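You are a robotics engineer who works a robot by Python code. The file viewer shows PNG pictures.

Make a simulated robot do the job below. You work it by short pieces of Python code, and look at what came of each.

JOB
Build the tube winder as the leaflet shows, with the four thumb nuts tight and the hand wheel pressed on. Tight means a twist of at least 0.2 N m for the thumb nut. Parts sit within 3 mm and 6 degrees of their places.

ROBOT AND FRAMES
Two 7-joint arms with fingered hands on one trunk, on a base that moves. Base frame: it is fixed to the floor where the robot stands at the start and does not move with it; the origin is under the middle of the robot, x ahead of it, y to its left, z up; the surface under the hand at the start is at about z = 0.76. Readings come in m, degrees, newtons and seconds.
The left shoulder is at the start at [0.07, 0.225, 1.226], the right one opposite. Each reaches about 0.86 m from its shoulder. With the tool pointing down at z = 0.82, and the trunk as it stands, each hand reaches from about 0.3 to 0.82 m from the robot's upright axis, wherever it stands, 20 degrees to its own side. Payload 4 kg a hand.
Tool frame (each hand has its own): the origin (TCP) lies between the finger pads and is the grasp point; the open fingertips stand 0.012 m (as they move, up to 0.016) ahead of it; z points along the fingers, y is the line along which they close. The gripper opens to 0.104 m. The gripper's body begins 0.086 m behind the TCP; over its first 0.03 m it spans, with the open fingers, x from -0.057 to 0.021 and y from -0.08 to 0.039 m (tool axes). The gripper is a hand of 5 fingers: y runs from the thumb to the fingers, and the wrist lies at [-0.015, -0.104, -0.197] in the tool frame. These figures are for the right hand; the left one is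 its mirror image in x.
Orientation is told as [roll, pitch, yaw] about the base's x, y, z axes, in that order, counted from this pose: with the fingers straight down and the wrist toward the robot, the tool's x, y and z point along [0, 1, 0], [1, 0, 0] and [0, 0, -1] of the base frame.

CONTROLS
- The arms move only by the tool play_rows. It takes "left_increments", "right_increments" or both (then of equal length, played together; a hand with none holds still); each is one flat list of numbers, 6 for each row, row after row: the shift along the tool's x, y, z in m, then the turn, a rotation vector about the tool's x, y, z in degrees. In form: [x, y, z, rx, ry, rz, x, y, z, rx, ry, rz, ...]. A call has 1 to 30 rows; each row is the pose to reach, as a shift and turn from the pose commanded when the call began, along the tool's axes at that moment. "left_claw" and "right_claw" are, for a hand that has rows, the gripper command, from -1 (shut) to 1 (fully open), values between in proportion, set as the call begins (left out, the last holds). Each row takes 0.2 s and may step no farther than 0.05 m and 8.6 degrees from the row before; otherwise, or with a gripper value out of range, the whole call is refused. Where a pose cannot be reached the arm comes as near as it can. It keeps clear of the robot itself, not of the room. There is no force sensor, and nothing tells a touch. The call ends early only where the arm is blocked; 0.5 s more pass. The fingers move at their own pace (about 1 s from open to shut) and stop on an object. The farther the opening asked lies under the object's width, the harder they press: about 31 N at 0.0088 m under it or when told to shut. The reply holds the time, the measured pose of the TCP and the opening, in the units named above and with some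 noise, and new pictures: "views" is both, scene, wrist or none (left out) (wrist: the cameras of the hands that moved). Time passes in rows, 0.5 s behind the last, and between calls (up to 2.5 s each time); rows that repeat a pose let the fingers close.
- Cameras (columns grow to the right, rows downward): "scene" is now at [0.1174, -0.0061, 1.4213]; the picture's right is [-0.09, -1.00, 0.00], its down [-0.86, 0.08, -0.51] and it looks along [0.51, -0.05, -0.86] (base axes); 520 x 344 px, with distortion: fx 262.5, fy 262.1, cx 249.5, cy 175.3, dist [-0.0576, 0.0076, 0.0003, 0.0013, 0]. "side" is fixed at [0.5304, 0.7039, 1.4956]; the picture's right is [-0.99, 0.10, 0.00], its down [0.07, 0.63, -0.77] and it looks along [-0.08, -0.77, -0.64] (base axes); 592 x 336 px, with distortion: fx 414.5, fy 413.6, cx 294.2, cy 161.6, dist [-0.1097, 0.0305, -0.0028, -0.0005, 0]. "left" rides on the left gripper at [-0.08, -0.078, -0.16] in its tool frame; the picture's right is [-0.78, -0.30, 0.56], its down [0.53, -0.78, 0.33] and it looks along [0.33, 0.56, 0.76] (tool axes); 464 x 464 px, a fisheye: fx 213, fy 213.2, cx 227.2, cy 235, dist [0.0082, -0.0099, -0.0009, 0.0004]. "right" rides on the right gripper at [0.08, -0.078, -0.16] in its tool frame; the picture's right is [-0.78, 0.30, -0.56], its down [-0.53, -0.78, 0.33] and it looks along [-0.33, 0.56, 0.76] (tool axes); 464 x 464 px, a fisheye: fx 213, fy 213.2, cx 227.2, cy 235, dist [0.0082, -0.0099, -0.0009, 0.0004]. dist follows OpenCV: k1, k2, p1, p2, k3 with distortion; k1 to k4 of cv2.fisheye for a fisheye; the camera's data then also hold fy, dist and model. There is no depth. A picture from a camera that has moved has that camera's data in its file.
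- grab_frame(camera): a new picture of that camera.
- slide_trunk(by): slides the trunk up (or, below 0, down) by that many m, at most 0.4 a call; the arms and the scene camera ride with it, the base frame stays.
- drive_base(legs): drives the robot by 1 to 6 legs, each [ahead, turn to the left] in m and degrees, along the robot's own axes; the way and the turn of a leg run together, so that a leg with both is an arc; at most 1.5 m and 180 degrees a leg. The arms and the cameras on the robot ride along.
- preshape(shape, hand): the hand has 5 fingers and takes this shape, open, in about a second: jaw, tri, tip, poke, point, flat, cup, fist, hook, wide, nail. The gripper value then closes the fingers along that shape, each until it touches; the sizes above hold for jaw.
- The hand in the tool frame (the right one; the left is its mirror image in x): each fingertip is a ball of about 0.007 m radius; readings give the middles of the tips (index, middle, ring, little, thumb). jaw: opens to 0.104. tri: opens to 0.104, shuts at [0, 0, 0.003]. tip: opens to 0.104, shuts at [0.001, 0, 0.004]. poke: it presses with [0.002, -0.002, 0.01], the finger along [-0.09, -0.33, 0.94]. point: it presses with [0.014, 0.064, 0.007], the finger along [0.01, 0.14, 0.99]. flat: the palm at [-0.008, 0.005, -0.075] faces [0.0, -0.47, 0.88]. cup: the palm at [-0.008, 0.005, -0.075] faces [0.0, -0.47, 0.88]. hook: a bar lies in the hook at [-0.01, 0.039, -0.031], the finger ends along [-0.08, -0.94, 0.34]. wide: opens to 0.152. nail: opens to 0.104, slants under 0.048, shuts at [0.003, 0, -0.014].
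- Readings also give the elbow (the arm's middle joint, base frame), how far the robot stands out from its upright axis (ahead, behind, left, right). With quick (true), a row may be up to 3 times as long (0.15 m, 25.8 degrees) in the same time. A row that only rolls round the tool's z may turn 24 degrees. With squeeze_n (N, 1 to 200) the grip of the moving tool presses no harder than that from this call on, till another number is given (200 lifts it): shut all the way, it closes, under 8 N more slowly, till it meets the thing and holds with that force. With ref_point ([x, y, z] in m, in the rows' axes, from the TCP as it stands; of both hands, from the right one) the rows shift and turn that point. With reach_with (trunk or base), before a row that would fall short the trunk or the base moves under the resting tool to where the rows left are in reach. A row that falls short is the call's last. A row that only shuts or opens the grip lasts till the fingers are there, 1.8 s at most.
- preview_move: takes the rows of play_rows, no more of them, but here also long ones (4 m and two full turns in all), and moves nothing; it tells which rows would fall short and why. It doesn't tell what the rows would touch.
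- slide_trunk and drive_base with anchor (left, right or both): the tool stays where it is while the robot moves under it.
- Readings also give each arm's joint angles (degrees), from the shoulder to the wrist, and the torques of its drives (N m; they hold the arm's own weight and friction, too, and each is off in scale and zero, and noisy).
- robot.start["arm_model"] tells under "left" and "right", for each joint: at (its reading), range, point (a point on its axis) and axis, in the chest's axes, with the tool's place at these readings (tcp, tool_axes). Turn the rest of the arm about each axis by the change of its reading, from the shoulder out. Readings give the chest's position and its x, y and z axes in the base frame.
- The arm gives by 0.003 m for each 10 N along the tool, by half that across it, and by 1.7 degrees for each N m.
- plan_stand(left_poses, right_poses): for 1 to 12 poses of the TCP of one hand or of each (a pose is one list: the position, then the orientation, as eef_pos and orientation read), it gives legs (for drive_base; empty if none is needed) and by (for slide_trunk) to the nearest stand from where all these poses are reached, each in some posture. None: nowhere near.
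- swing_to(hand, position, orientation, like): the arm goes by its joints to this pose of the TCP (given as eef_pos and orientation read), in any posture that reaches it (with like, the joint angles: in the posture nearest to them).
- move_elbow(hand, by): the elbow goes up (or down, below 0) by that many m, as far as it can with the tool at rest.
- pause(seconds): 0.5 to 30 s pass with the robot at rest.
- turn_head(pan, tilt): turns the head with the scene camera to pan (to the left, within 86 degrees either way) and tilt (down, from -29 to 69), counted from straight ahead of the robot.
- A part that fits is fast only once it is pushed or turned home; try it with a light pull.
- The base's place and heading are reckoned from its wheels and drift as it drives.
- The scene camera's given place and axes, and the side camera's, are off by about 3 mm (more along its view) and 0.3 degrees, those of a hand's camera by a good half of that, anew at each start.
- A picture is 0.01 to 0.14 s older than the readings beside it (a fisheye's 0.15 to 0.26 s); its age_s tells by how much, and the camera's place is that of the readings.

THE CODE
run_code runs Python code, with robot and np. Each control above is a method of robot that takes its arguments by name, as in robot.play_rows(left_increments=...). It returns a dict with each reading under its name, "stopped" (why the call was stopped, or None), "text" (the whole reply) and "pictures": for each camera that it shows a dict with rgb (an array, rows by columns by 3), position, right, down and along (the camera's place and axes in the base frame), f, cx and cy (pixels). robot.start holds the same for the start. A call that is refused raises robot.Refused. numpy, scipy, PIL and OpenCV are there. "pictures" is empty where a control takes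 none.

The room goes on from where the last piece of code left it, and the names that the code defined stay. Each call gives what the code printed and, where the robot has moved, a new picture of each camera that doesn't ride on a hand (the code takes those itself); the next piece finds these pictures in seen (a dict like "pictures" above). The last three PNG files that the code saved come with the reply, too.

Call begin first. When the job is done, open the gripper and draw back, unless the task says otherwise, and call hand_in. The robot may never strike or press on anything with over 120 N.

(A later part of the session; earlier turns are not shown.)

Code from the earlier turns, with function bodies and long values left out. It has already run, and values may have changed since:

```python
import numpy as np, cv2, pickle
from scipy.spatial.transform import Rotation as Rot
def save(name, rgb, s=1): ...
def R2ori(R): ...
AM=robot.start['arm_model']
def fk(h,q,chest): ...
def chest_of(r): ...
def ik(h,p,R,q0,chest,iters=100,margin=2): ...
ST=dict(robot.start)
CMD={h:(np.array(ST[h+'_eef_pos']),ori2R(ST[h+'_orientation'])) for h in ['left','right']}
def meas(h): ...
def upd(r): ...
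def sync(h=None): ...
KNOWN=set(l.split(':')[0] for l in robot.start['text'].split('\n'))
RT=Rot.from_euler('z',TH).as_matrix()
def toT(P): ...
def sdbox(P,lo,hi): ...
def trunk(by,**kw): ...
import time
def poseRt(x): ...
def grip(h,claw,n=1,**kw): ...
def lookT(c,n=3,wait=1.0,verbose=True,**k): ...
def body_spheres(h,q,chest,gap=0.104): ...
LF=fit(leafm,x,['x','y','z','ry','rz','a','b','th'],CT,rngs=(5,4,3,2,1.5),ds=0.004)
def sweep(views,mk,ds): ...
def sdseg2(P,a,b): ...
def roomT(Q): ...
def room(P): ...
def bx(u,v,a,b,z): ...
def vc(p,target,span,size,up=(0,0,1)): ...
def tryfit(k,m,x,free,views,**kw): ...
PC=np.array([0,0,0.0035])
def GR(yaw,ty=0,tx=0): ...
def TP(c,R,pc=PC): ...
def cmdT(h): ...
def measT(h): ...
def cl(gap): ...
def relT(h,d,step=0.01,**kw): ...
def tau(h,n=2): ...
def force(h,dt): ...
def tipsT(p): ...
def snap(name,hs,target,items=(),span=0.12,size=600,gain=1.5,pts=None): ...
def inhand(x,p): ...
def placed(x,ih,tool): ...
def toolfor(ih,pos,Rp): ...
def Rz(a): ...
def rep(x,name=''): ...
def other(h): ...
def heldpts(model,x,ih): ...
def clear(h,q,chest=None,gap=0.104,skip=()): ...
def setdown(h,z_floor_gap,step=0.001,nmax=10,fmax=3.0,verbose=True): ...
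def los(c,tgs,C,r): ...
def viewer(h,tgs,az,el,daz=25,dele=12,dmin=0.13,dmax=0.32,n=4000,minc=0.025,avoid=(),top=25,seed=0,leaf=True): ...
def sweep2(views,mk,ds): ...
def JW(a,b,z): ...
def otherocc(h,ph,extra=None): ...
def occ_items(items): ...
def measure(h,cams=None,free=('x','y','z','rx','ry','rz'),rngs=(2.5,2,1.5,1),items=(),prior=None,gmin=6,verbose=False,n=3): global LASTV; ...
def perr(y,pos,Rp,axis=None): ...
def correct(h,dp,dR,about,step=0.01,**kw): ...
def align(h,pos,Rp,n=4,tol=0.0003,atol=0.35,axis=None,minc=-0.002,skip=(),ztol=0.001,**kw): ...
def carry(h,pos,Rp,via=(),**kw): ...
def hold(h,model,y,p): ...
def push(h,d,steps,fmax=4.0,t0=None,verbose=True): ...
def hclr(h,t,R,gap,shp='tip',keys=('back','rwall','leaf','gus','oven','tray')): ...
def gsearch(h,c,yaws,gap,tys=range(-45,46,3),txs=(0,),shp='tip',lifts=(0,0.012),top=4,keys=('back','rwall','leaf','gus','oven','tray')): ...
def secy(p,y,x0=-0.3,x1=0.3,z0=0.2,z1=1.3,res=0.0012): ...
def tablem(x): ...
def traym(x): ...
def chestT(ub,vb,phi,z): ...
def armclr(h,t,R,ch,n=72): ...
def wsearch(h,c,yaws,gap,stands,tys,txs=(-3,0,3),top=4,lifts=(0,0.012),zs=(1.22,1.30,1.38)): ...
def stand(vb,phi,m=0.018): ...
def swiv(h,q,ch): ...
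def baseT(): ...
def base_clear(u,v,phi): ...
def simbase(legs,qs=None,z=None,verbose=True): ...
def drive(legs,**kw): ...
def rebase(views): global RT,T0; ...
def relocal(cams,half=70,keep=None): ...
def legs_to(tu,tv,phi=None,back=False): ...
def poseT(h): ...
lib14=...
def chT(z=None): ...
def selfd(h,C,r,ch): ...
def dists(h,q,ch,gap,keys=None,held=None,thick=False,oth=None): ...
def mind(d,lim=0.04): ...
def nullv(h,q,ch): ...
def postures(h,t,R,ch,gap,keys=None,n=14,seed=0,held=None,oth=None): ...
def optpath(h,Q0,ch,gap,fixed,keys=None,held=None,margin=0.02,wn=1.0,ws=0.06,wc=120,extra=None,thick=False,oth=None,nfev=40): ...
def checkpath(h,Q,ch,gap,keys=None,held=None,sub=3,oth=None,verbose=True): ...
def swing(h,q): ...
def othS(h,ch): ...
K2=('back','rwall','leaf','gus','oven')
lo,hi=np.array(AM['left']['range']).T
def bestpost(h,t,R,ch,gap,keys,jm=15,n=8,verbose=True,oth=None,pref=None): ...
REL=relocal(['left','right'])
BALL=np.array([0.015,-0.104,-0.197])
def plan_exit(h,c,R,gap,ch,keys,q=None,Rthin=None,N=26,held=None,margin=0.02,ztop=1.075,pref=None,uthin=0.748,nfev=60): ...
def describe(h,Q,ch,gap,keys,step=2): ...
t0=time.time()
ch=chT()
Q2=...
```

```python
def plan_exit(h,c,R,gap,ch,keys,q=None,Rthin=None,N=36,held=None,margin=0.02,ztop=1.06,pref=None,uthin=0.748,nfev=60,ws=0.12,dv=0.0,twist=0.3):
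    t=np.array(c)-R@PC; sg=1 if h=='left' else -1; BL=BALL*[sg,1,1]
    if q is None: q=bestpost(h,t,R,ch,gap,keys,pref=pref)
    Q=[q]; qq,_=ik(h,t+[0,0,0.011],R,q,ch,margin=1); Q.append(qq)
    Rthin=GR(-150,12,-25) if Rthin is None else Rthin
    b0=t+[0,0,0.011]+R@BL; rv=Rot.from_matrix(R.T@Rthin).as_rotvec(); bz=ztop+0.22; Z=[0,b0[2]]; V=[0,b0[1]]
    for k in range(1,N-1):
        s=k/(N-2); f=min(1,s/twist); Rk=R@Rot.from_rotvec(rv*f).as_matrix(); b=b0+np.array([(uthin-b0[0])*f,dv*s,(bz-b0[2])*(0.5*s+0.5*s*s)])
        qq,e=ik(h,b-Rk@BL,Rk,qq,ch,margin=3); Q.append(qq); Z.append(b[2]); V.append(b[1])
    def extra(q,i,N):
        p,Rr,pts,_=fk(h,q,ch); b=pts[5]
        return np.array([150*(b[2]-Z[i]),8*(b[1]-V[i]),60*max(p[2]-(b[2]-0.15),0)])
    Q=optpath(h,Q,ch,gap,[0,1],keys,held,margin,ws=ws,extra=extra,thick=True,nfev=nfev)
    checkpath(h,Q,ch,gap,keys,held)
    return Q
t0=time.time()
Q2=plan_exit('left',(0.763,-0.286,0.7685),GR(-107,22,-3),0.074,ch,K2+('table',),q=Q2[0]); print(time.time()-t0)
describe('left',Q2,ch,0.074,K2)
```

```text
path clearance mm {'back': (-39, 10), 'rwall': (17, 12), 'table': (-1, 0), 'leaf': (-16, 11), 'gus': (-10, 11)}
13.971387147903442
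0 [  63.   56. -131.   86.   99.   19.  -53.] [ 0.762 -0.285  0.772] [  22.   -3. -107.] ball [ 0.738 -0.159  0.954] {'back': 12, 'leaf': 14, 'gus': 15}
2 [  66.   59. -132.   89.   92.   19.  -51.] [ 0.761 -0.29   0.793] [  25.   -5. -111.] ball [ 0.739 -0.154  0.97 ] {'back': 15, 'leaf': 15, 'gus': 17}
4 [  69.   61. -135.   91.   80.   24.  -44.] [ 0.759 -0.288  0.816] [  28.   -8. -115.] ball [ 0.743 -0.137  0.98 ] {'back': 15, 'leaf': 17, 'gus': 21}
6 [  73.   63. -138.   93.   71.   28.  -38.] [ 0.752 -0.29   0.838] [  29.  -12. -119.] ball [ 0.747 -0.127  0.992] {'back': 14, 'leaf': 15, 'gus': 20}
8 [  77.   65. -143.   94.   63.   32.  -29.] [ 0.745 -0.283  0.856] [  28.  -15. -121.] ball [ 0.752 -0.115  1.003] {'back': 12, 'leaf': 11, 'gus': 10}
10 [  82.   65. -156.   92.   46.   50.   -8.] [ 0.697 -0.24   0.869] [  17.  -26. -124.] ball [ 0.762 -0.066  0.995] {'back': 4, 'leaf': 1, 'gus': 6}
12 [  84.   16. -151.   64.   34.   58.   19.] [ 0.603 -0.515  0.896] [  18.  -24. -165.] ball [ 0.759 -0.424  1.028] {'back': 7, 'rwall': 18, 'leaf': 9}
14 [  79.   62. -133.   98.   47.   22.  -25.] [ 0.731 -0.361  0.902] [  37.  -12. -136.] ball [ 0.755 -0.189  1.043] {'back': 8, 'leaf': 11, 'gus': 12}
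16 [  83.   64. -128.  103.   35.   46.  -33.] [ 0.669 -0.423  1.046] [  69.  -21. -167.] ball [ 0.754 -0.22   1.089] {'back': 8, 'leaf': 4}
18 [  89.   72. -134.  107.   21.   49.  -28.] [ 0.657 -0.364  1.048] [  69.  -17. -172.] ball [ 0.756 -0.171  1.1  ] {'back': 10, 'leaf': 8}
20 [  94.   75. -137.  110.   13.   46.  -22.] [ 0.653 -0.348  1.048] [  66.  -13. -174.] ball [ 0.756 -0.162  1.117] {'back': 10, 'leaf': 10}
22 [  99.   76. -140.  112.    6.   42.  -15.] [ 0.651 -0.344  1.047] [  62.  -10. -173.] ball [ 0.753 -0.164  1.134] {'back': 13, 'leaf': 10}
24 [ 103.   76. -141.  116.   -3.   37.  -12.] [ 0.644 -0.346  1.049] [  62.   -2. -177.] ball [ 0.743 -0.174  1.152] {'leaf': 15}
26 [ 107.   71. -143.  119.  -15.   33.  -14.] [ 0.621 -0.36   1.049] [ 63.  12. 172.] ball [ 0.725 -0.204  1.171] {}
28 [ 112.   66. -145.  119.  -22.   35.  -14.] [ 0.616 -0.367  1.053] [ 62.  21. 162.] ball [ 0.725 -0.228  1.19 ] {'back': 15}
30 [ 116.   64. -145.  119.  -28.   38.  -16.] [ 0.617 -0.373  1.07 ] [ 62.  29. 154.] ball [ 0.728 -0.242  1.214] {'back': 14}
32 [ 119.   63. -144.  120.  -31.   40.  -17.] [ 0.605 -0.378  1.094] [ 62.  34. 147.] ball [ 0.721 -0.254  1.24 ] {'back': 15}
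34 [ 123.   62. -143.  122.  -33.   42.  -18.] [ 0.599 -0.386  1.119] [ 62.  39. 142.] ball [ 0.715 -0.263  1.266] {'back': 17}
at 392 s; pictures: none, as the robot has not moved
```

```python
def plan_side(c,R,gap,ch,q=None,N=30,held=None,margin=0.022,vend=0.14,ws=0.1,wn=0.0,nfev=60,pref=None,keys=K2+('table',),qend=None):
    h='left'; t=np.array(c)-R@PC
    if q is None: q=bestpost(h,t,R,ch,gap,K2,pref=pref)
    Q=[q]; qq,_=ik(h,t+[0,0,0.012],R,q,ch,margin=1); Q.append(qq)
    b0=t+[0,0,0.012]+R@BALL; Rt=GR(-125,22,-15); rv=Rot.from_matrix(R.T@Rt).as_rotvec(); V=[0,b0[1]]
    for k in range(1,N-1):
        s=k/(N-2); f=min(1,s/0.15); Rk=R@Rot.from_rotvec(rv*f).as_matrix(); b=np.array([b0[0]+(0.75-b0[0])*f,b0[1]+(vend-b0[1])*s,b0[2]+(1.005-b0[2])*f])
        qq,e=ik(h,b-Rk@BALL,Rk,qq,ch,margin=10); Q.append(qq); V.append(b[1])
    def extra(q,i,N):
        p,Rr,pts,_=fk(h,q,ch); b=pts[5]
        return np.r_[100*(b[1]-V[i]),200*max(min(0.80,0.784+0.004*(i-1))-p[2],0),0.3*max(-132-q[2],0)]
    fixed=[0,1]
    if qend is not None:
        Q=np.array(Q); Q+= (np.array(qend)-Q[-1])*np.r_[0,0,np.linspace(0,1,N-2)**3][:,None]; fixed.append(N-1)
    Q=optpath(h,Q,ch,gap,fixed,keys,held,margin,ws=ws,wn=wn,extra=extra,thick=True,nfev=nfev)
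    checkpath(h,Q[1:],ch,gap,keys,held)
    return Q
t0=time.time()
Q2=plan_side((0.763,-0.286,0.7685),GR(-107,22,-3),0.074,ch,q=Q2[0]); print(time.time()-t0)
describe('left',Q2,ch,0.074,K2,1)
```

```text
path clearance mm {'back': (12, 0), 'table': (11, 0), 'leaf': (13, 0), 'gus': (14, 5)}
3.925112247467041
0 [  63.   56. -131.   86.   99.   19.  -53.] [ 0.762 -0.285  0.772] [  22.   -3. -107.] ball [ 0.738 -0.159  0.954] {'back': 12, 'leaf': 14, 'gus': 15}
1 [  65.   58. -131.   89.  101.   17.  -56.] [ 0.762 -0.285  0.784] [  22.   -3. -107.] ball [ 0.738 -0.159  0.966] {'back': 12, 'leaf': 13, 'gus': 19}
2 [  66.   60. -132.   90.   91.   21.  -54.] [ 0.762 -0.289  0.801] [  27.   -5. -113.] ball [ 0.738 -0.149  0.973] {'back': 16, 'leaf': 14, 'gus': 18}
3 [  67.   62. -132.   93.   83.   25.  -52.] [ 0.76  -0.296  0.825] [  33.   -8. -118.] ball [ 0.736 -0.138  0.982] {'back': 16, 'leaf': 15, 'gus': 20}
4 [  68.   65. -132.   95.   75.   31.  -52.] [ 0.756 -0.303  0.852] [  39.  -12. -123.] ball [ 0.735 -0.127  0.989] {'back': 17, 'leaf': 16, 'gus': 19}
5 [  68.   67. -132.   96.   68.   37.  -53.] [ 0.752 -0.307  0.878] [  47.  -14. -129.] ball [ 0.736 -0.117  0.995] {'back': 17, 'leaf': 18, 'gus': 18}
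6 [  68.   69. -132.   96.   61.   41.  -54.] [ 0.748 -0.309  0.904] [  55.  -14. -136.] ball [ 0.739 -0.108  1.   ] {'back': 17, 'leaf': 22, 'gus': 15}
7 [  68.   71. -132.   96.   54.   44.  -56.] [ 0.745 -0.301  0.912] [  60.  -11. -142.] ball [ 0.745 -0.096  1.002] {'back': 17, 'leaf': 19, 'gus': 15}
8 [  68.   72. -132.   95.   49.   45.  -57.] [ 0.743 -0.289  0.909] [  61.   -9. -146.] ball [ 0.747 -0.085  1.   ] {'back': 17, 'leaf': 19, 'gus': 16}
9 [  67.   73. -132.   95.   47.   45.  -56.] [ 0.742 -0.277  0.906] [  61.   -8. -146.] ball [ 0.748 -0.074  0.999] {'back': 18, 'leaf': 20, 'gus': 17}
10 [  66.   74. -132.   95.   46.   46.  -56.] [ 0.741 -0.266  0.903] [  61.   -8. -146.] ball [ 0.747 -0.063  0.997] {'back': 19, 'leaf': 21, 'gus': 18}
11 [  66.   75. -132.   95.   46.   47.  -55.] [ 0.741 -0.255  0.901] [  60.   -9. -145.] ball [ 0.745 -0.052  0.997] {'back': 20, 'leaf': 21, 'gus': 20}
12 [  65.   76. -132.   95.   46.   47.  -54.] [ 0.741 -0.243  0.899] [  59.   -9. -144.] ball [ 0.743 -0.042  0.996] {'back': 21, 'leaf': 22}
13 [  64.   77. -132.   95.   46.   48.  -53.] [ 0.741 -0.232  0.898] [  58.  -10. -142.] ball [ 0.742 -0.031  0.996] {'back': 21, 'leaf': 22}
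14 [  63.   78. -132.   94.   46.   49.  -52.] [ 0.742 -0.221  0.896] [  57.  -11. -141.] ball [ 0.74  -0.02   0.995] {'back': 20, 'leaf': 21}
15 [  63.   79. -132.   94.   45.   49.  -50.] [ 0.743 -0.209  0.894] [  56.  -11. -140.] ball [ 0.739 -0.01   0.996] {'back': 20, 'leaf': 20}
16 [  62.   80. -132.   94.   45.   50.  -49.] [ 0.745 -0.197  0.893] [  55.  -12. -138.] ball [0.738 0.001 0.996] {'back': 19, 'leaf': 19}
17 [  61.   81. -132.   94.   46.   50.  -49.] [ 0.745 -0.186  0.892] [  54.  -12. -137.] ball [0.736 0.012 0.997] {'back': 19, 'leaf': 19}
18 [  60.   83. -132.   94.   46.   51.  -48.] [ 0.746 -0.174  0.891] [  52.  -12. -135.] ball [0.733 0.022 0.998] {'back': 20, 'leaf': 20}
19 [  60.   84. -132.   94.   46.   51.  -47.] [ 0.746 -0.162  0.891] [  51.  -13. -133.] ball [0.731 0.033 0.999] {'back': 21, 'leaf': 21}
20 [  59.   85. -132.   94.   47.   52.  -46.] [ 0.747 -0.15   0.891] [  50.  -13. -131.] ball [0.728 0.044 1.   ] {'back': 21}
21 [  58.   86. -132.   94.   47.   52.  -45.] [ 0.748 -0.138  0.891] [  49.  -14. -129.] ball [0.726 0.055 1.002] {'back': 21, 'gus': 22}
22 [  58.   87. -132.   94.   47.   53.  -44.] [ 0.75  -0.126  0.892] [  48.  -14. -128.] ball [0.724 0.065 1.005] {'back': 20, 'gus': 20}
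23 [  57.   88. -132.   94.   48.   53.  -44.] [ 0.752 -0.114  0.892] [  48.  -14. -126.] ball [0.722 0.076 1.007] {'back': 19, 'gus': 19}
24 [  56.   90. -132.   94.   48.   53.  -43.] [ 0.753 -0.1    0.891] [  47.  -13. -124.] ball [0.72  0.087 1.009] {'back': 18, 'gus': 18}
25 [  55.   90. -132.   93.   48.   53.  -43.] [ 0.753 -0.087  0.889] [  46.  -12. -123.] ball [0.717 0.097 1.011] {'back': 19, 'gus': 19}
26 [  54.   91. -132.   93.   48.   53.  -43.] [ 0.753 -0.073  0.887] [  45.  -11. -122.] ball [0.714 0.108 1.013] {'back': 20, 'gus': 20}
27 [  54.   92. -132.   93.   47.   53.  -43.] [ 0.752 -0.059  0.885] [  44.  -10. -122.] ball [0.712 0.119 1.015] {'back': 21}
28 [  53.   93. -132.   92.   47.   53.  -43.] [ 0.753 -0.045  0.884] [  44.   -9. -121.] ball [0.71  0.129 1.018] {'back': 21}
29 [  52.   94. -132.   92.   47.   53.  -43.] [ 0.754 -0.03   0.883] [  43.   -8. -120.] ball [0.708 0.14  1.021] {'back': 20}
at 392 s; pictures: none, as the robot has not moved
```

```python
def resample(Qs,dq=6):
    out=[np.array(Qs[0],float)]
    for q in Qs[1:]:
        a=out[-1]; n=max(1,int(np.ceil(np.abs(q-a).max()/dq)))
        out+=[a+(q-a)*k/n for k in range(1,n+1)]
    return np.array(out)
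def freepath(h,Qs,gap,held=None,margin=0.045,dq=5,ws=0.12,keys=None):
    ch=chT(); o=othS(h,ch); Q=resample(Qs,dq)
    if len(Q)>2: Q=optpath(h,Q,ch,gap,[0,-1],keys,held,margin,wn=0,ws=ws,wc=40,oth=o,nfev=30)
    c=checkpath(h,Q,ch,gap,keys,held,oth=o); return Q,c
def simplify(h,Q,gap,held=None,keys=None,loss=0.004,cap=0.035,maxd=25):
    ch=chT(); o=othS(h,ch); cs=[min(v.min() for v in dists(h,q,ch,gap,keys,held,oth=o).values()) for q in Q]; out=[0]; i=0
    while i<len(Q)-1:
        j=i+1
        for k in range(i+2,len(Q)):
            if np.abs(Q[k]-Q[i]).max()>maxd: break
            if checkpath(h,[Q[i],Q[k]],ch,gap,keys,held,sub=2*(k-i),oth=o,verbose=False)>=min(min(cs[i:k+1])-loss,cap): j=k
        out.append(j); i=j
    return [Q[i] for i in out]
qA=Q2[-1]; qcur=np.array(ST['left_joint angles'])
tB,RB=np.array([0.66,0.06,0.93]),GR(-75,15,-5); qB,e=ik('left',tB,RB,qA,ch,margin=10); print(np.round(qB),e,mind(dists('left',qB,ch,0.03)))
tC,RC=np.array([0.52,-0.06,1.0]),GR(-90,22,0); qC,e=ik('left',tC,RC,qB,ch,margin=10); print(np.round(qC),e,mind(dists('left',qC,ch,0.03)))
QC,c=freepath('left',[qcur,qC],0.03); describe('left',QC,ch,0.03,None,3)
QB,c=freepath('left',[qC,qB,qA],0.074,margin=0.03); describe('left',QB,ch,0.074,None,2)
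```

```text
[  46.  118. -130.  117.   63.   33.  -25.] 1.5846560601175516e-06 {'leaf': 6}
[  18.  104. -130.  134.   76.   59.  -72.] 0.07062228417143807 {}
path clearance mm {'leaf': (31, 1), 'gus': (36, 1)}
0 [ 14.  67. -29. 138.  26. -62.  52.] [ 0.708 -0.351  1.072] [  0. -15. -56.] ball [ 0.635 -0.216  1.235] {}
3 [ 17.  68. -40. 137.  32. -45.  38.] [ 0.641 -0.375  1.048] [ -1. -16. -77.] ball [ 0.626 -0.218  1.207] {}
6 [ 18.  72. -52. 136.  38. -31.  23.] [ 0.583 -0.347  1.001] [ -3. -15. -93.] ball [ 0.614 -0.198  1.165] {}
9 [ 18.  77. -64. 136.  44. -16.   8.] [ 0.533 -0.306  0.971] [  -5.  -17. -103.] ball [ 0.6   -0.162  1.129] {}
12 [ 18.  82. -77. 135.  50.  -2.  -7.] [ 0.498 -0.263  0.956] [  -6.  -20. -108.] ball [ 0.583 -0.116  1.102] {}
15 [ 18.  87. -89. 135.  56.  12. -22.] [ 0.48 -0.22  0.95] [  -5.  -24. -108.] ball [ 0.564 -0.064  1.086] {}
18 [  18.   92. -102.  135.   62.   26.  -37.] [ 0.481 -0.174  0.948] [  -1.  -25. -104.] ball [ 0.542 -0.007  1.084] {}
21 [  18.   97. -114.  134.   68.   40.  -52.] [ 0.497 -0.12   0.949] [   7.  -22. -100.] ball [0.515 0.049 1.094] {}
24 [  18.  102. -126.  134.   74.   54.  -67.] [ 0.521 -0.051  0.957] [ 19. -14. -95.] ball [0.485 0.1   1.118] {}
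path clearance mm {'back': (20, 14), 'oven': (20, 8), 'leaf': (21, 8), 'gus': (30, 14)}
0 [  18.  104. -130.  134.   76.   59.  -72.] [ 0.529 -0.024  0.963] [ 23. -10. -93.] ball [0.473 0.116 1.129] {}
2 [  22.  104. -132.  127.   73.   57.  -68.] [0.547 0.009 0.94 ] [ 24.  -8. -96.] ball [0.493 0.143 1.111] {}
4 [  25.  104. -133.  120.   70.   56.  -63.] [0.569 0.044 0.92 ] [ 25.  -4. -98.] ball [0.516 0.171 1.097] {}
6 [  28.  104. -135.  112.   68.   54.  -59.] [0.596 0.08  0.904] [  26.   -1. -100.] ball [0.541 0.197 1.086] {}
8 [  33.  104. -135.  106.   65.   53.  -55.] [0.641 0.089 0.892] [  30.    0. -101.] ball [0.578 0.207 1.071] {'oven': 21}
10 [  39.  102. -134.  100.   61.   53.  -51.] [0.688 0.073 0.885] [  34.   -1. -105.] ball [0.62  0.202 1.054] {}
12 [  44.   99. -133.   96.   56.   53.  -48.] [0.722 0.044 0.881] [  38.   -3. -110.] ball [0.657 0.188 1.04 ] {}
14 [  49.   96. -132.   93.   50.   53.  -44.] [ 0.745 -0.004  0.881] [  42.   -6. -116.] ball [0.692 0.157 1.026] {}
at 392 s; pictures: none, as the robot has not moved
```

```python
trunk(0.06)
S=simplify('left',QC,0.03,maxd=16); print(len(S))
for q in S[1:3]:
    r=swing('left',q); print([l for l in r['text'].split('\n') if l.split(':')[0] not in KNOWN and l.strip()],mind(dists('left',np.array(ST['left_joint angles']),chT(),0.03),0.08))
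```

```text
left pos [ 0.759  -0.2216  1.13  ] ori [  0.1 -15.2 -45.8] err mm [-0.1 -1.9 -0.5] deg [0. 0. 0.] gap 0.0097 q [13.6, 66.4, -28.9, 138.2, 25.5, -62.1, 52.1] elb [0.6476, 0.2075, 1.2559] t 392.8
right pos [ 0.5679 -0.3883  1.1095] ori [  0.  -30.   -0.4] err mm [-0.4  1.3  0.2] deg [-0.1  0.1 -0.2] gap 0.005 q [-7.9, 13.2, -31.3, 138.7, 5.5, -57.9, 2.8] elb [0.1131, -0.4126, 1.0657] t 392.8
chest [0.2464, -0.149, 1.3906] [-0.886, 0.054]
10
swing off by [-1.  -0.3  1.3  0.4  0.  -0.7 -0.5] t 393.8
[] {'back': 72, 'gus': 63}
swing off by [-1.7 -0.4  1.4 -0.1 -0.  -0.  -0.7] t 394.8
[] {'back': 73, 'gus': 71}
at 395 s; pictures: scene, side
```

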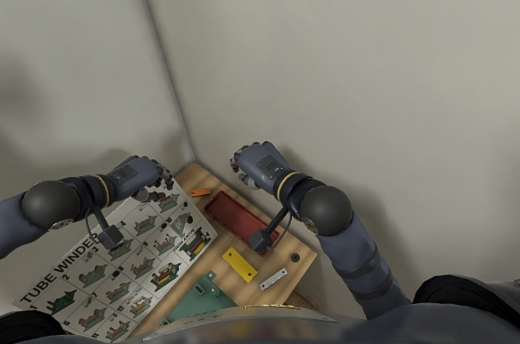

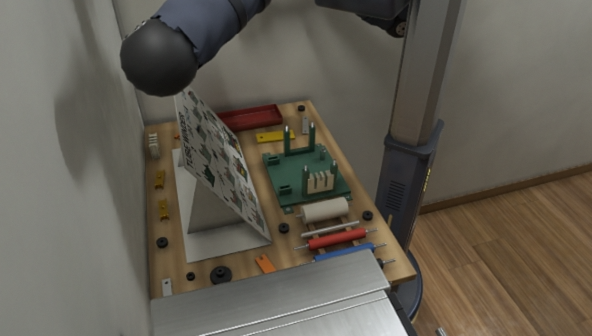

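```python
def runpath(h,S,gap,held=None,tol=5,minc=0.006,keys=None,verbose=False):
    for q in S:
        cur=np.array(ST[h+'_joint angles']); ch=chT(); o=othS(h,ch)
        if np.abs(cur-q).max()<0.7: continue
        c=checkpath(h,[cur,q],ch,gap,keys,held,sub=6,oth=o,verbose=False)
        if c<minc: checkpath(h,[cur,q],ch,gap,keys,held,sub=6,oth=o); raise RuntimeError('segment too tight')
        p,R,_,_=fk(h,q,chest_of(ST)); t0=ST['time']; r=upd(robot.swing_to(hand=h,position=[float(a) for a in p],orientation=[float(a) for a in R2ori(R)],like=[float(a) for a in q])); CMD[h]=(p,R)
        d=np.array(ST[h+'_joint angles'])-q; de=np.linalg.norm(swiv(h,q,ch)-swiv(h,ST[h+'_joint angles'],ch))
        if verbose or de>0.008: print('  dt',round(ST['time']-t0,1),'off',np.round(d,1),'elbow mm',round(de*1000),'err',np.round((meas(h)[0]-p)*1000,1),mind(dists(h,np.array(ST[h+'_joint angles']),ch,gap,keys,held),0.025))
        if r['stopped'] or de>0.02: print('STOPPED',r['stopped']); sync(h); raise RuntimeError('stopped')
    print(h,'at',*poseT(h),'q',ST[h+'_joint angles'],mind(dists(h,np.array(ST[h+'_joint angles']),chT(),gap,keys,held),0.03))
runpath('left',S[3:],0.03,verbose=True)
trunk(-0.06)
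REL=relocal(['left','right'],keep=REL)
```

```text
dt 1.1 off [-2.  -0.1  1.8  0.1 -0.1 -0.3 -0.3] elbow mm 3 err [ 0.3  0.4 -1.6] {}
  dt 1.0 off [-2.9 -0.   2.9  0.   0.9 -0.1 -1.4] elbow mm 3 err [ 1.8 -0.7 -0.5] {}
  dt 1.0 off [-8.8  0.1  8.9  0.1 -2.5 -0.4  2. ] elbow mm 4 err [ 0.7  1.  -1.2] {}
  dt 1.1 off [-18.1  -0.   17.8  -0.2  -0.3   0.5  -0. ] elbow mm 1 err [ 0.4 -0.1 -1.1] {}
  dt 1.8 off [-6.6  2.   6.3  1.7 -0.9  0.3  0.9] elbow mm 12 err [ 0.3  0.1 -0.4] {}
  dt 1.1 off [-5.8 -0.2  4.9  0.1  0.   1.5  0.1] elbow mm 6 err [-0.4 -0.5 -1. ] {}
  dt 1.0 off [-3.9 -1.5  3.1 -0.6  1.2  1.5 -0.7] elbow mm 10 err [ 0.3  0.5 -0.7] {}
left at [ 0.529 -0.023  1.005] [ 22.8 -10.3 -93. ] q [14.4, 102.5, -127.4, 133.4, 76.9, 60.6, -72.8] {}
left pos [0.5239 0.0688 0.9449] ori [ 22.8 -10.  -82.8] err mm [-0.8 -0.3  0.3] deg [0.3 0.1 0. ] gap 0.0097 q [16.3, 102.5, -129.0, 133.4, 76.9, 60.1, -72.9] elb [0.6012, 0.2749, 1.3687] t 404.2
right pos [ 0.5687 -0.389   1.0492] ori [  0.2 -30.1  -0.4] err mm [ 0.4  0.6 -0.1] deg [ 0.1 -0.  -0. ] gap 0.005 q [-6.5, 12.4, -31.3, 140.4, 5.7, -61.0, 3.0] elb [0.1196, -0.4135, 0.9964] t 404.2
chest [0.2466, -0.151, 1.3182] [-0.812, 0.128]
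loc left 44 med 0.034 d [-0.   -0.01 -0.01] [ 0. -0.  0.] tool-cmd(T) mm [-0.14 -2.19 -0.46] [0.24 0.18 0.02]
loc right 76 med 0.034 d [-0.05  0.07 -0.01] [-0.01 -0.01 -0.01] tool-cmd(T) mm [-1.23  0.86  0.82] [-0.01  0.15 -0.12]
frame: yaw [10.27 10.16 10.2  10.16] shift [[-0.6 -1.9  0.7]
 [ 0.9 -1.5  1.2]
 [-0.7  0.5  0.6]
 [ 0.7 -1.6  1.3]] base [  0.221   -0.1931 -45.4965]
at 405 s; pictures: scene, side
```

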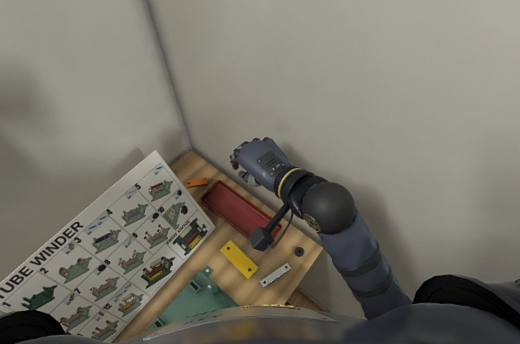

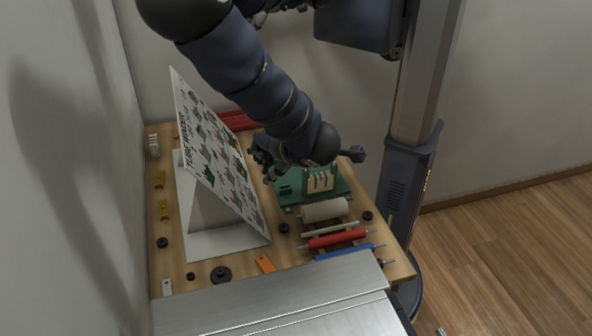

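```python
def settrunk(z,anchor=None):
    d=z-ST['chest position'][2]
    if abs(d)>0.004: trunk(d,**({'anchor':anchor} if anchor else {}))
settrunk(1.331); ch=chT()
grip('left',cl(0.038),3,quiet=True)
cN=(0.7694,-0.059,0.7690); RN=GR(-116,28,-2)
qN,e=ik('left',np.array(cN)-RN@PC,RN,qA,ch,margin=5); print(np.round(qN),e,mind(dists('left',qN,ch,0.038,K2)))
s=postures('left',np.array(cN)-RN@PC,RN,ch,0.038,K2,n=1)
qs=[]; qq=qN.copy()
for sg in (1,-1):
    qq=qN.copy(); nv=nullv('left',qq,ch)*sg
    for k in range(10):
        n2=nullv('left',qq,ch); nv=n2*np.sign(n2@nv); qq,e=ik('left',np.array(cN)-RN@PC,RN,qq+nv*6,ch,margin=4)
        if k%3==2: print(np.round(qq),{k:round(v[-14:].min()*1000) for k,v in dists('left',qq,ch,0.038,K2).items() if v[-14:].min()<0.06},np.round(swiv('left',qq,ch),3))
SB=simplify('left',QB,0.038,maxd=10); runpath('left',SB,0.038,verbose=True)
p=lookT('left'); save('a.png',np.clip(p['rgb']*1.3,0,255),2)
```

```text
left pos [0.524  0.0691 0.9572] ori [ 22.8 -10.1 -82.9] err mm [-0.7  0.  -0.2] deg [ 0.2  0.1 -0.1] gap 0.0097 q [15.7, 102.7, -128.5, 133.5, 76.8, 60.2, -72.7] elb [0.5997, 0.2763, 1.3838] t 406.1
right pos [ 0.5669 -0.3879  1.0627] ori [  0.  -29.9  -0.4] err mm [-1.4  1.7  0.6] deg [-0.1  0.2 -0.1] gap 0.005 q [-6.3, 12.4, -31.4, 140.5, 5.6, -61.4, 3.1] elb [0.1245, -0.4124, 1.0072] t 406.1
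chest [0.2466, -0.1484, 1.3292] [-0.825, 0.115]
[  51.   75. -135.   79.   55.   42.  -32.] 1.0933323168386901e-05 {'back': 14, 'gus': 14}
[  41.   77. -121.   79.   49.   39.  -29.] {'back': 31, 'leaf': 49} [0.69  0.104 1.254]
[  31.   78. -108.   79.   44.   37.  -27.] {'back': 32, 'leaf': 50} [0.682 0.114 1.251]
[ 20.  78. -95.  79.  39.  36. -24.] {'back': 34, 'leaf': 51} [0.674 0.122 1.248]
[  56.   73. -143.   79.   60.   44.  -34.] {'back': 27, 'leaf': 46} [0.705 0.081 1.257]
[  56.   73. -143.   79.   60.   44.  -34.] {'back': 27, 'leaf': 46} [0.705 0.081 1.257]
[  56.   73. -143.   79.   60.   44.  -34.] {'back': 27, 'leaf': 46} [0.705 0.081 1.257]
  dt 0.7 off [-2.9 -0.4  2.2 -0.1  0.4  0.9 -0.1] elbow mm 5 err [-0.2 -0.3 -0.4] {}
  dt 1.0 off [-3.4 -0.6  2.5 -0.4 -0.1  1.5  0.2] elbow mm 6 err [-0.3  1.1 -0.4] {}
  dt 0.8 off [-3.7 -1.5  2.5 -0.4  1.4  1.9 -0.9] elbow mm 10 err [-0.3  0.5 -0.9] {}
  dt 0.9 off [-1.7 -0.2  1.1 -0.2  0.1  0.7 -0.1] elbow mm 3 err [ 0.1 -0.2 -0.4] {}
  dt 1.0 off [-4.2 -0.9  3.1 -0.   1.   1.1 -0.4] elbow mm 7 err [-0.5 -0.4 -1. ] {'oven': 21}
  dt 0.9 off [-3.7 -0.5  2.8 -0.1  0.7  0.9 -0.2] elbow mm 4 err [ 0.3  0.4 -0.3] {'leaf': 24}
  dt 1.0 off [-9.6 -0.6  9.   0.   1.3  0.2 -0.8] elbow mm 5 err [ 0.9 -0.2 -0.6] {}
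left at [ 0.755 -0.031  0.879] [  43.3   -8.  -119.9] q [42.5, 93.3, -123.1, 91.6, 48.7, 53.6, -43.6] {'back': 26}
loc left 0 med 0 d [0. 0. 0.] [0. 0. 0.] tool-cmd(T) mm [-0.49  0.41 -0.32] [ 0.17 -0.06  0.21]
at 414 s; pictures: scene, side, a.png
```

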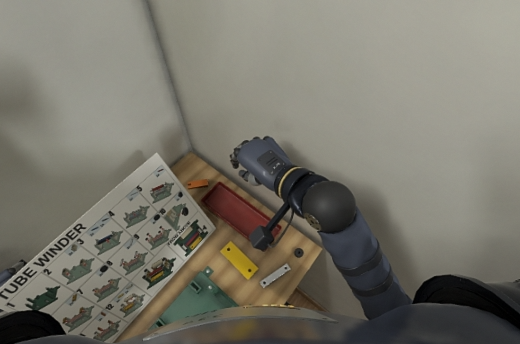

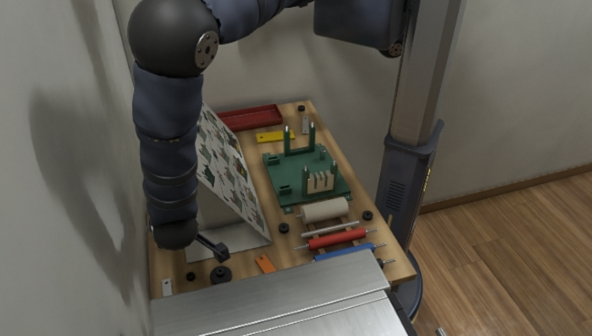

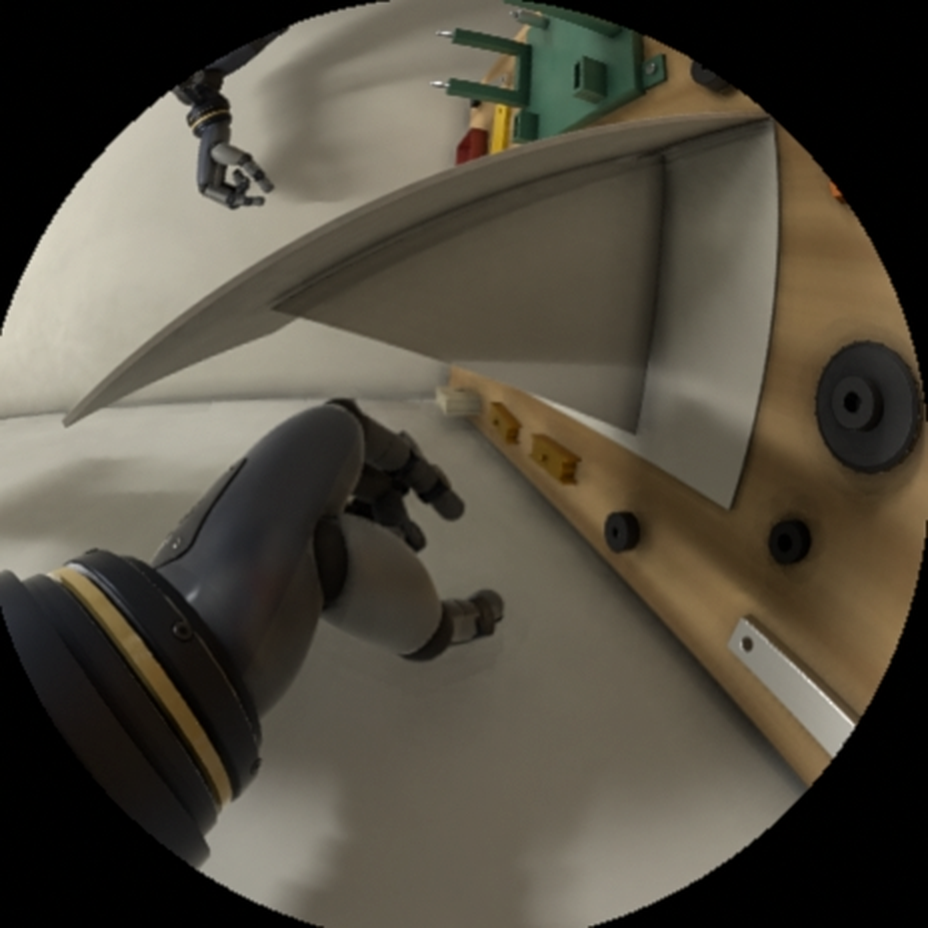

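```python
import os, glob
os.chdir('/workdir/runs/start0') if os.path.isdir('/workdir/runs/start0') else None
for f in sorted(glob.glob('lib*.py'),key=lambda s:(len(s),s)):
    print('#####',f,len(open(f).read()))
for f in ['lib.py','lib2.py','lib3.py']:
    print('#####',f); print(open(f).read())
```

```text
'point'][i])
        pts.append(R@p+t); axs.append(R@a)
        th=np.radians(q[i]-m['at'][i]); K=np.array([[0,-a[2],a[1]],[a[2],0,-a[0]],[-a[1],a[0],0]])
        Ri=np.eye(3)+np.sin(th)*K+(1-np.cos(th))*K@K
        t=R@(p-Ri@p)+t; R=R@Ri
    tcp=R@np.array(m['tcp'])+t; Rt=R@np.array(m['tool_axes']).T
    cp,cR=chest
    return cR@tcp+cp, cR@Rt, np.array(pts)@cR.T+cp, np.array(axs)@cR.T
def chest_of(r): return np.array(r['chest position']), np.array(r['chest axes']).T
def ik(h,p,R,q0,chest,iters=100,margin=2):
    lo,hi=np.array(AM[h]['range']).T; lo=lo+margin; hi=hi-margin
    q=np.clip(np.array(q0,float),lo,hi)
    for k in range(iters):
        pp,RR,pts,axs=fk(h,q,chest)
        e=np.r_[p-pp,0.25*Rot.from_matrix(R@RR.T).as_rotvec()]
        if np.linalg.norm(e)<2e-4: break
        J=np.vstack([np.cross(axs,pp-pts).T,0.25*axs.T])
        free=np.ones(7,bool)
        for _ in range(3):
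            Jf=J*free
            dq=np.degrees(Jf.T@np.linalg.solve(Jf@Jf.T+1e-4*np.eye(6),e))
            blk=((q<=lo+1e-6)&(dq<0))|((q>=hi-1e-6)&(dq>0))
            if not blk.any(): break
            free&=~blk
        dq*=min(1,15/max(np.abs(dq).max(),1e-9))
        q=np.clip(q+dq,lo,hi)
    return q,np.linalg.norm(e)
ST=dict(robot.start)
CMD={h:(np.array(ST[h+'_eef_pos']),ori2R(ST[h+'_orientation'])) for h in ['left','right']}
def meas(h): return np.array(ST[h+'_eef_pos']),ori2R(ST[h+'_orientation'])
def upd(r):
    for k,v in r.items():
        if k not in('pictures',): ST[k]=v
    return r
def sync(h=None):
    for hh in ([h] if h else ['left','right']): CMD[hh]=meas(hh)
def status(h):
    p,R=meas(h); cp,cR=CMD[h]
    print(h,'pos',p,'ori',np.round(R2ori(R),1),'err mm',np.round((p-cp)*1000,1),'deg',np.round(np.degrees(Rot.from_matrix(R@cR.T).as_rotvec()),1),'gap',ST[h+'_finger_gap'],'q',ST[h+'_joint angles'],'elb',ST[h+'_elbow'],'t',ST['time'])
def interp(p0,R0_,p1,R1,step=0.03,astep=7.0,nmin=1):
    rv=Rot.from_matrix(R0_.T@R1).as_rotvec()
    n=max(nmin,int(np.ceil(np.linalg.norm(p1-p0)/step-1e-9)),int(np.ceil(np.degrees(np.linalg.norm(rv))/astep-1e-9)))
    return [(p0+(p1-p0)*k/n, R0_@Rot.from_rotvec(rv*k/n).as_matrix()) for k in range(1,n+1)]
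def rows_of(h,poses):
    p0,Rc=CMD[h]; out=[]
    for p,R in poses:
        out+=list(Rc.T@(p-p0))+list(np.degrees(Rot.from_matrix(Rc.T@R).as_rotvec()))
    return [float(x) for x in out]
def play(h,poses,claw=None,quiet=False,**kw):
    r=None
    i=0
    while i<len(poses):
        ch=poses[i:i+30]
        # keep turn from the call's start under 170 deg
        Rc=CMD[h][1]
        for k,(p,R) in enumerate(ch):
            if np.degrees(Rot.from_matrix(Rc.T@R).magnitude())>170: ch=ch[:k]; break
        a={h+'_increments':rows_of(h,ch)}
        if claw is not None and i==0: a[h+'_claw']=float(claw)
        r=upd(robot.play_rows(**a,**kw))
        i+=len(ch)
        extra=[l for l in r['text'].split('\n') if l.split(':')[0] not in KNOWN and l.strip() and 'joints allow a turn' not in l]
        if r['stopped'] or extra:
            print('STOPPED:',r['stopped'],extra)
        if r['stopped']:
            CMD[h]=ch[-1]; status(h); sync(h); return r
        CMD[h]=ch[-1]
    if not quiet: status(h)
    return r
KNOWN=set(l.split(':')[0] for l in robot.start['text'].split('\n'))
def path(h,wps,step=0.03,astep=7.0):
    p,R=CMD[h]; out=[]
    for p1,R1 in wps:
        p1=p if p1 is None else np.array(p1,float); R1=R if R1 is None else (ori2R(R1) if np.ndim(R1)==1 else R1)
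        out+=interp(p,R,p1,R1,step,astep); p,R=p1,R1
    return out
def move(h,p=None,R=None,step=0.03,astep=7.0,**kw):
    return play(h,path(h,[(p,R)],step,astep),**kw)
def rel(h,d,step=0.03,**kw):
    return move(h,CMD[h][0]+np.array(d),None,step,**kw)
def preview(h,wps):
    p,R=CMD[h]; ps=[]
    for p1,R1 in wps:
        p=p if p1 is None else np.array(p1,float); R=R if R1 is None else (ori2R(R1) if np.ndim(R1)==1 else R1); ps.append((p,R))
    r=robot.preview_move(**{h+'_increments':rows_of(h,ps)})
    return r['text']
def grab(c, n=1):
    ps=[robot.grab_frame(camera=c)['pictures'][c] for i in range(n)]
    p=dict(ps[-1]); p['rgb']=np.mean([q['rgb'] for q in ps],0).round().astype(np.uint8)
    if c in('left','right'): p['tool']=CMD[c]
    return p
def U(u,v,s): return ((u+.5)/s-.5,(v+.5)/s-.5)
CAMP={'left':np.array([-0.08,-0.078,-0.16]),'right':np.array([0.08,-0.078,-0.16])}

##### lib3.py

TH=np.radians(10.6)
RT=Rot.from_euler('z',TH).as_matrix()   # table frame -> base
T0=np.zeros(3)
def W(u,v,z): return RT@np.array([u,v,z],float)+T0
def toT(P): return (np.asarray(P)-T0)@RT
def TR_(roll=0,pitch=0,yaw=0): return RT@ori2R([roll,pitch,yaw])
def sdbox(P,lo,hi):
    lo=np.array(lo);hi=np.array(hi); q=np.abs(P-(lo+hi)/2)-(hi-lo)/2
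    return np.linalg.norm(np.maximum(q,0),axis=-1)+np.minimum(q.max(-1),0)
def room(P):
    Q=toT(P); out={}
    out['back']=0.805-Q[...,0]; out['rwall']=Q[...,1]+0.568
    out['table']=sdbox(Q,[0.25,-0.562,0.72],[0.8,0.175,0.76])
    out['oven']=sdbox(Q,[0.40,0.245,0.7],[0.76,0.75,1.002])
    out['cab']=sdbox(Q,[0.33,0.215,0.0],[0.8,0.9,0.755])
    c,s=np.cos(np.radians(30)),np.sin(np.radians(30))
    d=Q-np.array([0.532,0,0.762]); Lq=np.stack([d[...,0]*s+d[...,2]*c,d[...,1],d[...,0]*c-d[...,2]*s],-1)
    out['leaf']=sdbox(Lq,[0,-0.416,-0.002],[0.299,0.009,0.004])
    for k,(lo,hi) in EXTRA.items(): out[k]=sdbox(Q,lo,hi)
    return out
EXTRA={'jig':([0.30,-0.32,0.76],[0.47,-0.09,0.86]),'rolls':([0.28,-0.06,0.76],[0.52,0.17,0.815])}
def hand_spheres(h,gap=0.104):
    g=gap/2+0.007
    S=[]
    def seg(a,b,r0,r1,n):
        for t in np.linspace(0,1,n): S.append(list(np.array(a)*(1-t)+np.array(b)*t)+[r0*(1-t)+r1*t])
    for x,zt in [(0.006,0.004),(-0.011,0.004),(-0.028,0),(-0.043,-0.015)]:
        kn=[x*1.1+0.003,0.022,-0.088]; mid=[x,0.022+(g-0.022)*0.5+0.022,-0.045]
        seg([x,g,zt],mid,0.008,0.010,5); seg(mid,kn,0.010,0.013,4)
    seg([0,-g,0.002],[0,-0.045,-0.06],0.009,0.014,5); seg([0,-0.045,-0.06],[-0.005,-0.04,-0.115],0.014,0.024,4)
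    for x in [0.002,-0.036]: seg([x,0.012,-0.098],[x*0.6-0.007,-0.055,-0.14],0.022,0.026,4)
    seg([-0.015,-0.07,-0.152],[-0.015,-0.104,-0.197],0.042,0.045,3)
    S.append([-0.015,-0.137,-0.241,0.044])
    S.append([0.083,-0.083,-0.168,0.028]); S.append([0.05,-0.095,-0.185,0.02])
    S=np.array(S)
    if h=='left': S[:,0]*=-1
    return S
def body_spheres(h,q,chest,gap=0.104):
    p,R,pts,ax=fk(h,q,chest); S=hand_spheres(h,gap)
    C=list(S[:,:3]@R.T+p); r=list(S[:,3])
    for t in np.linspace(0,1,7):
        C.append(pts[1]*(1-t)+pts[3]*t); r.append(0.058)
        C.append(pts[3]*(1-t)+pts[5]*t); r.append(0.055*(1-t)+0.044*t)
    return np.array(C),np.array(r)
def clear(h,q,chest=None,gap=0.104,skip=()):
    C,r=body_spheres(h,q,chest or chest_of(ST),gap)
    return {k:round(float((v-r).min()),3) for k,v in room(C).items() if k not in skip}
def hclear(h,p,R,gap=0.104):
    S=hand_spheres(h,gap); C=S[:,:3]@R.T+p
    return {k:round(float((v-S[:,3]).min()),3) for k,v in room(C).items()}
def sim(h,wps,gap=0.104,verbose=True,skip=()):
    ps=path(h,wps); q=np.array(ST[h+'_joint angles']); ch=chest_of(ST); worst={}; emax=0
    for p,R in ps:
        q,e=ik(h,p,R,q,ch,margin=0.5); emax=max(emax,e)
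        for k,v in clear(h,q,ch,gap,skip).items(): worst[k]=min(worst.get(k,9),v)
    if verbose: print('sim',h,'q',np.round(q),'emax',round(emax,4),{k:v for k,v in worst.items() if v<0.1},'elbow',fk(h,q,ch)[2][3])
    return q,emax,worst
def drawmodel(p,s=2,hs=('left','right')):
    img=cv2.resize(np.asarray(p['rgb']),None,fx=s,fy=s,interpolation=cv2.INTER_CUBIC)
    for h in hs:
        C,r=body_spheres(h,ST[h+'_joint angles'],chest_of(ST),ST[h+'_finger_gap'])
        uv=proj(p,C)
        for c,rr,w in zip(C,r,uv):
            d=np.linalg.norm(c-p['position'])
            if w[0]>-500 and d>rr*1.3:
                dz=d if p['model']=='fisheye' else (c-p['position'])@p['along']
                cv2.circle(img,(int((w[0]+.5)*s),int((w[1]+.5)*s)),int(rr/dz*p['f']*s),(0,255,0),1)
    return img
at 414 s; pictures: none, as the robot has not moved
```

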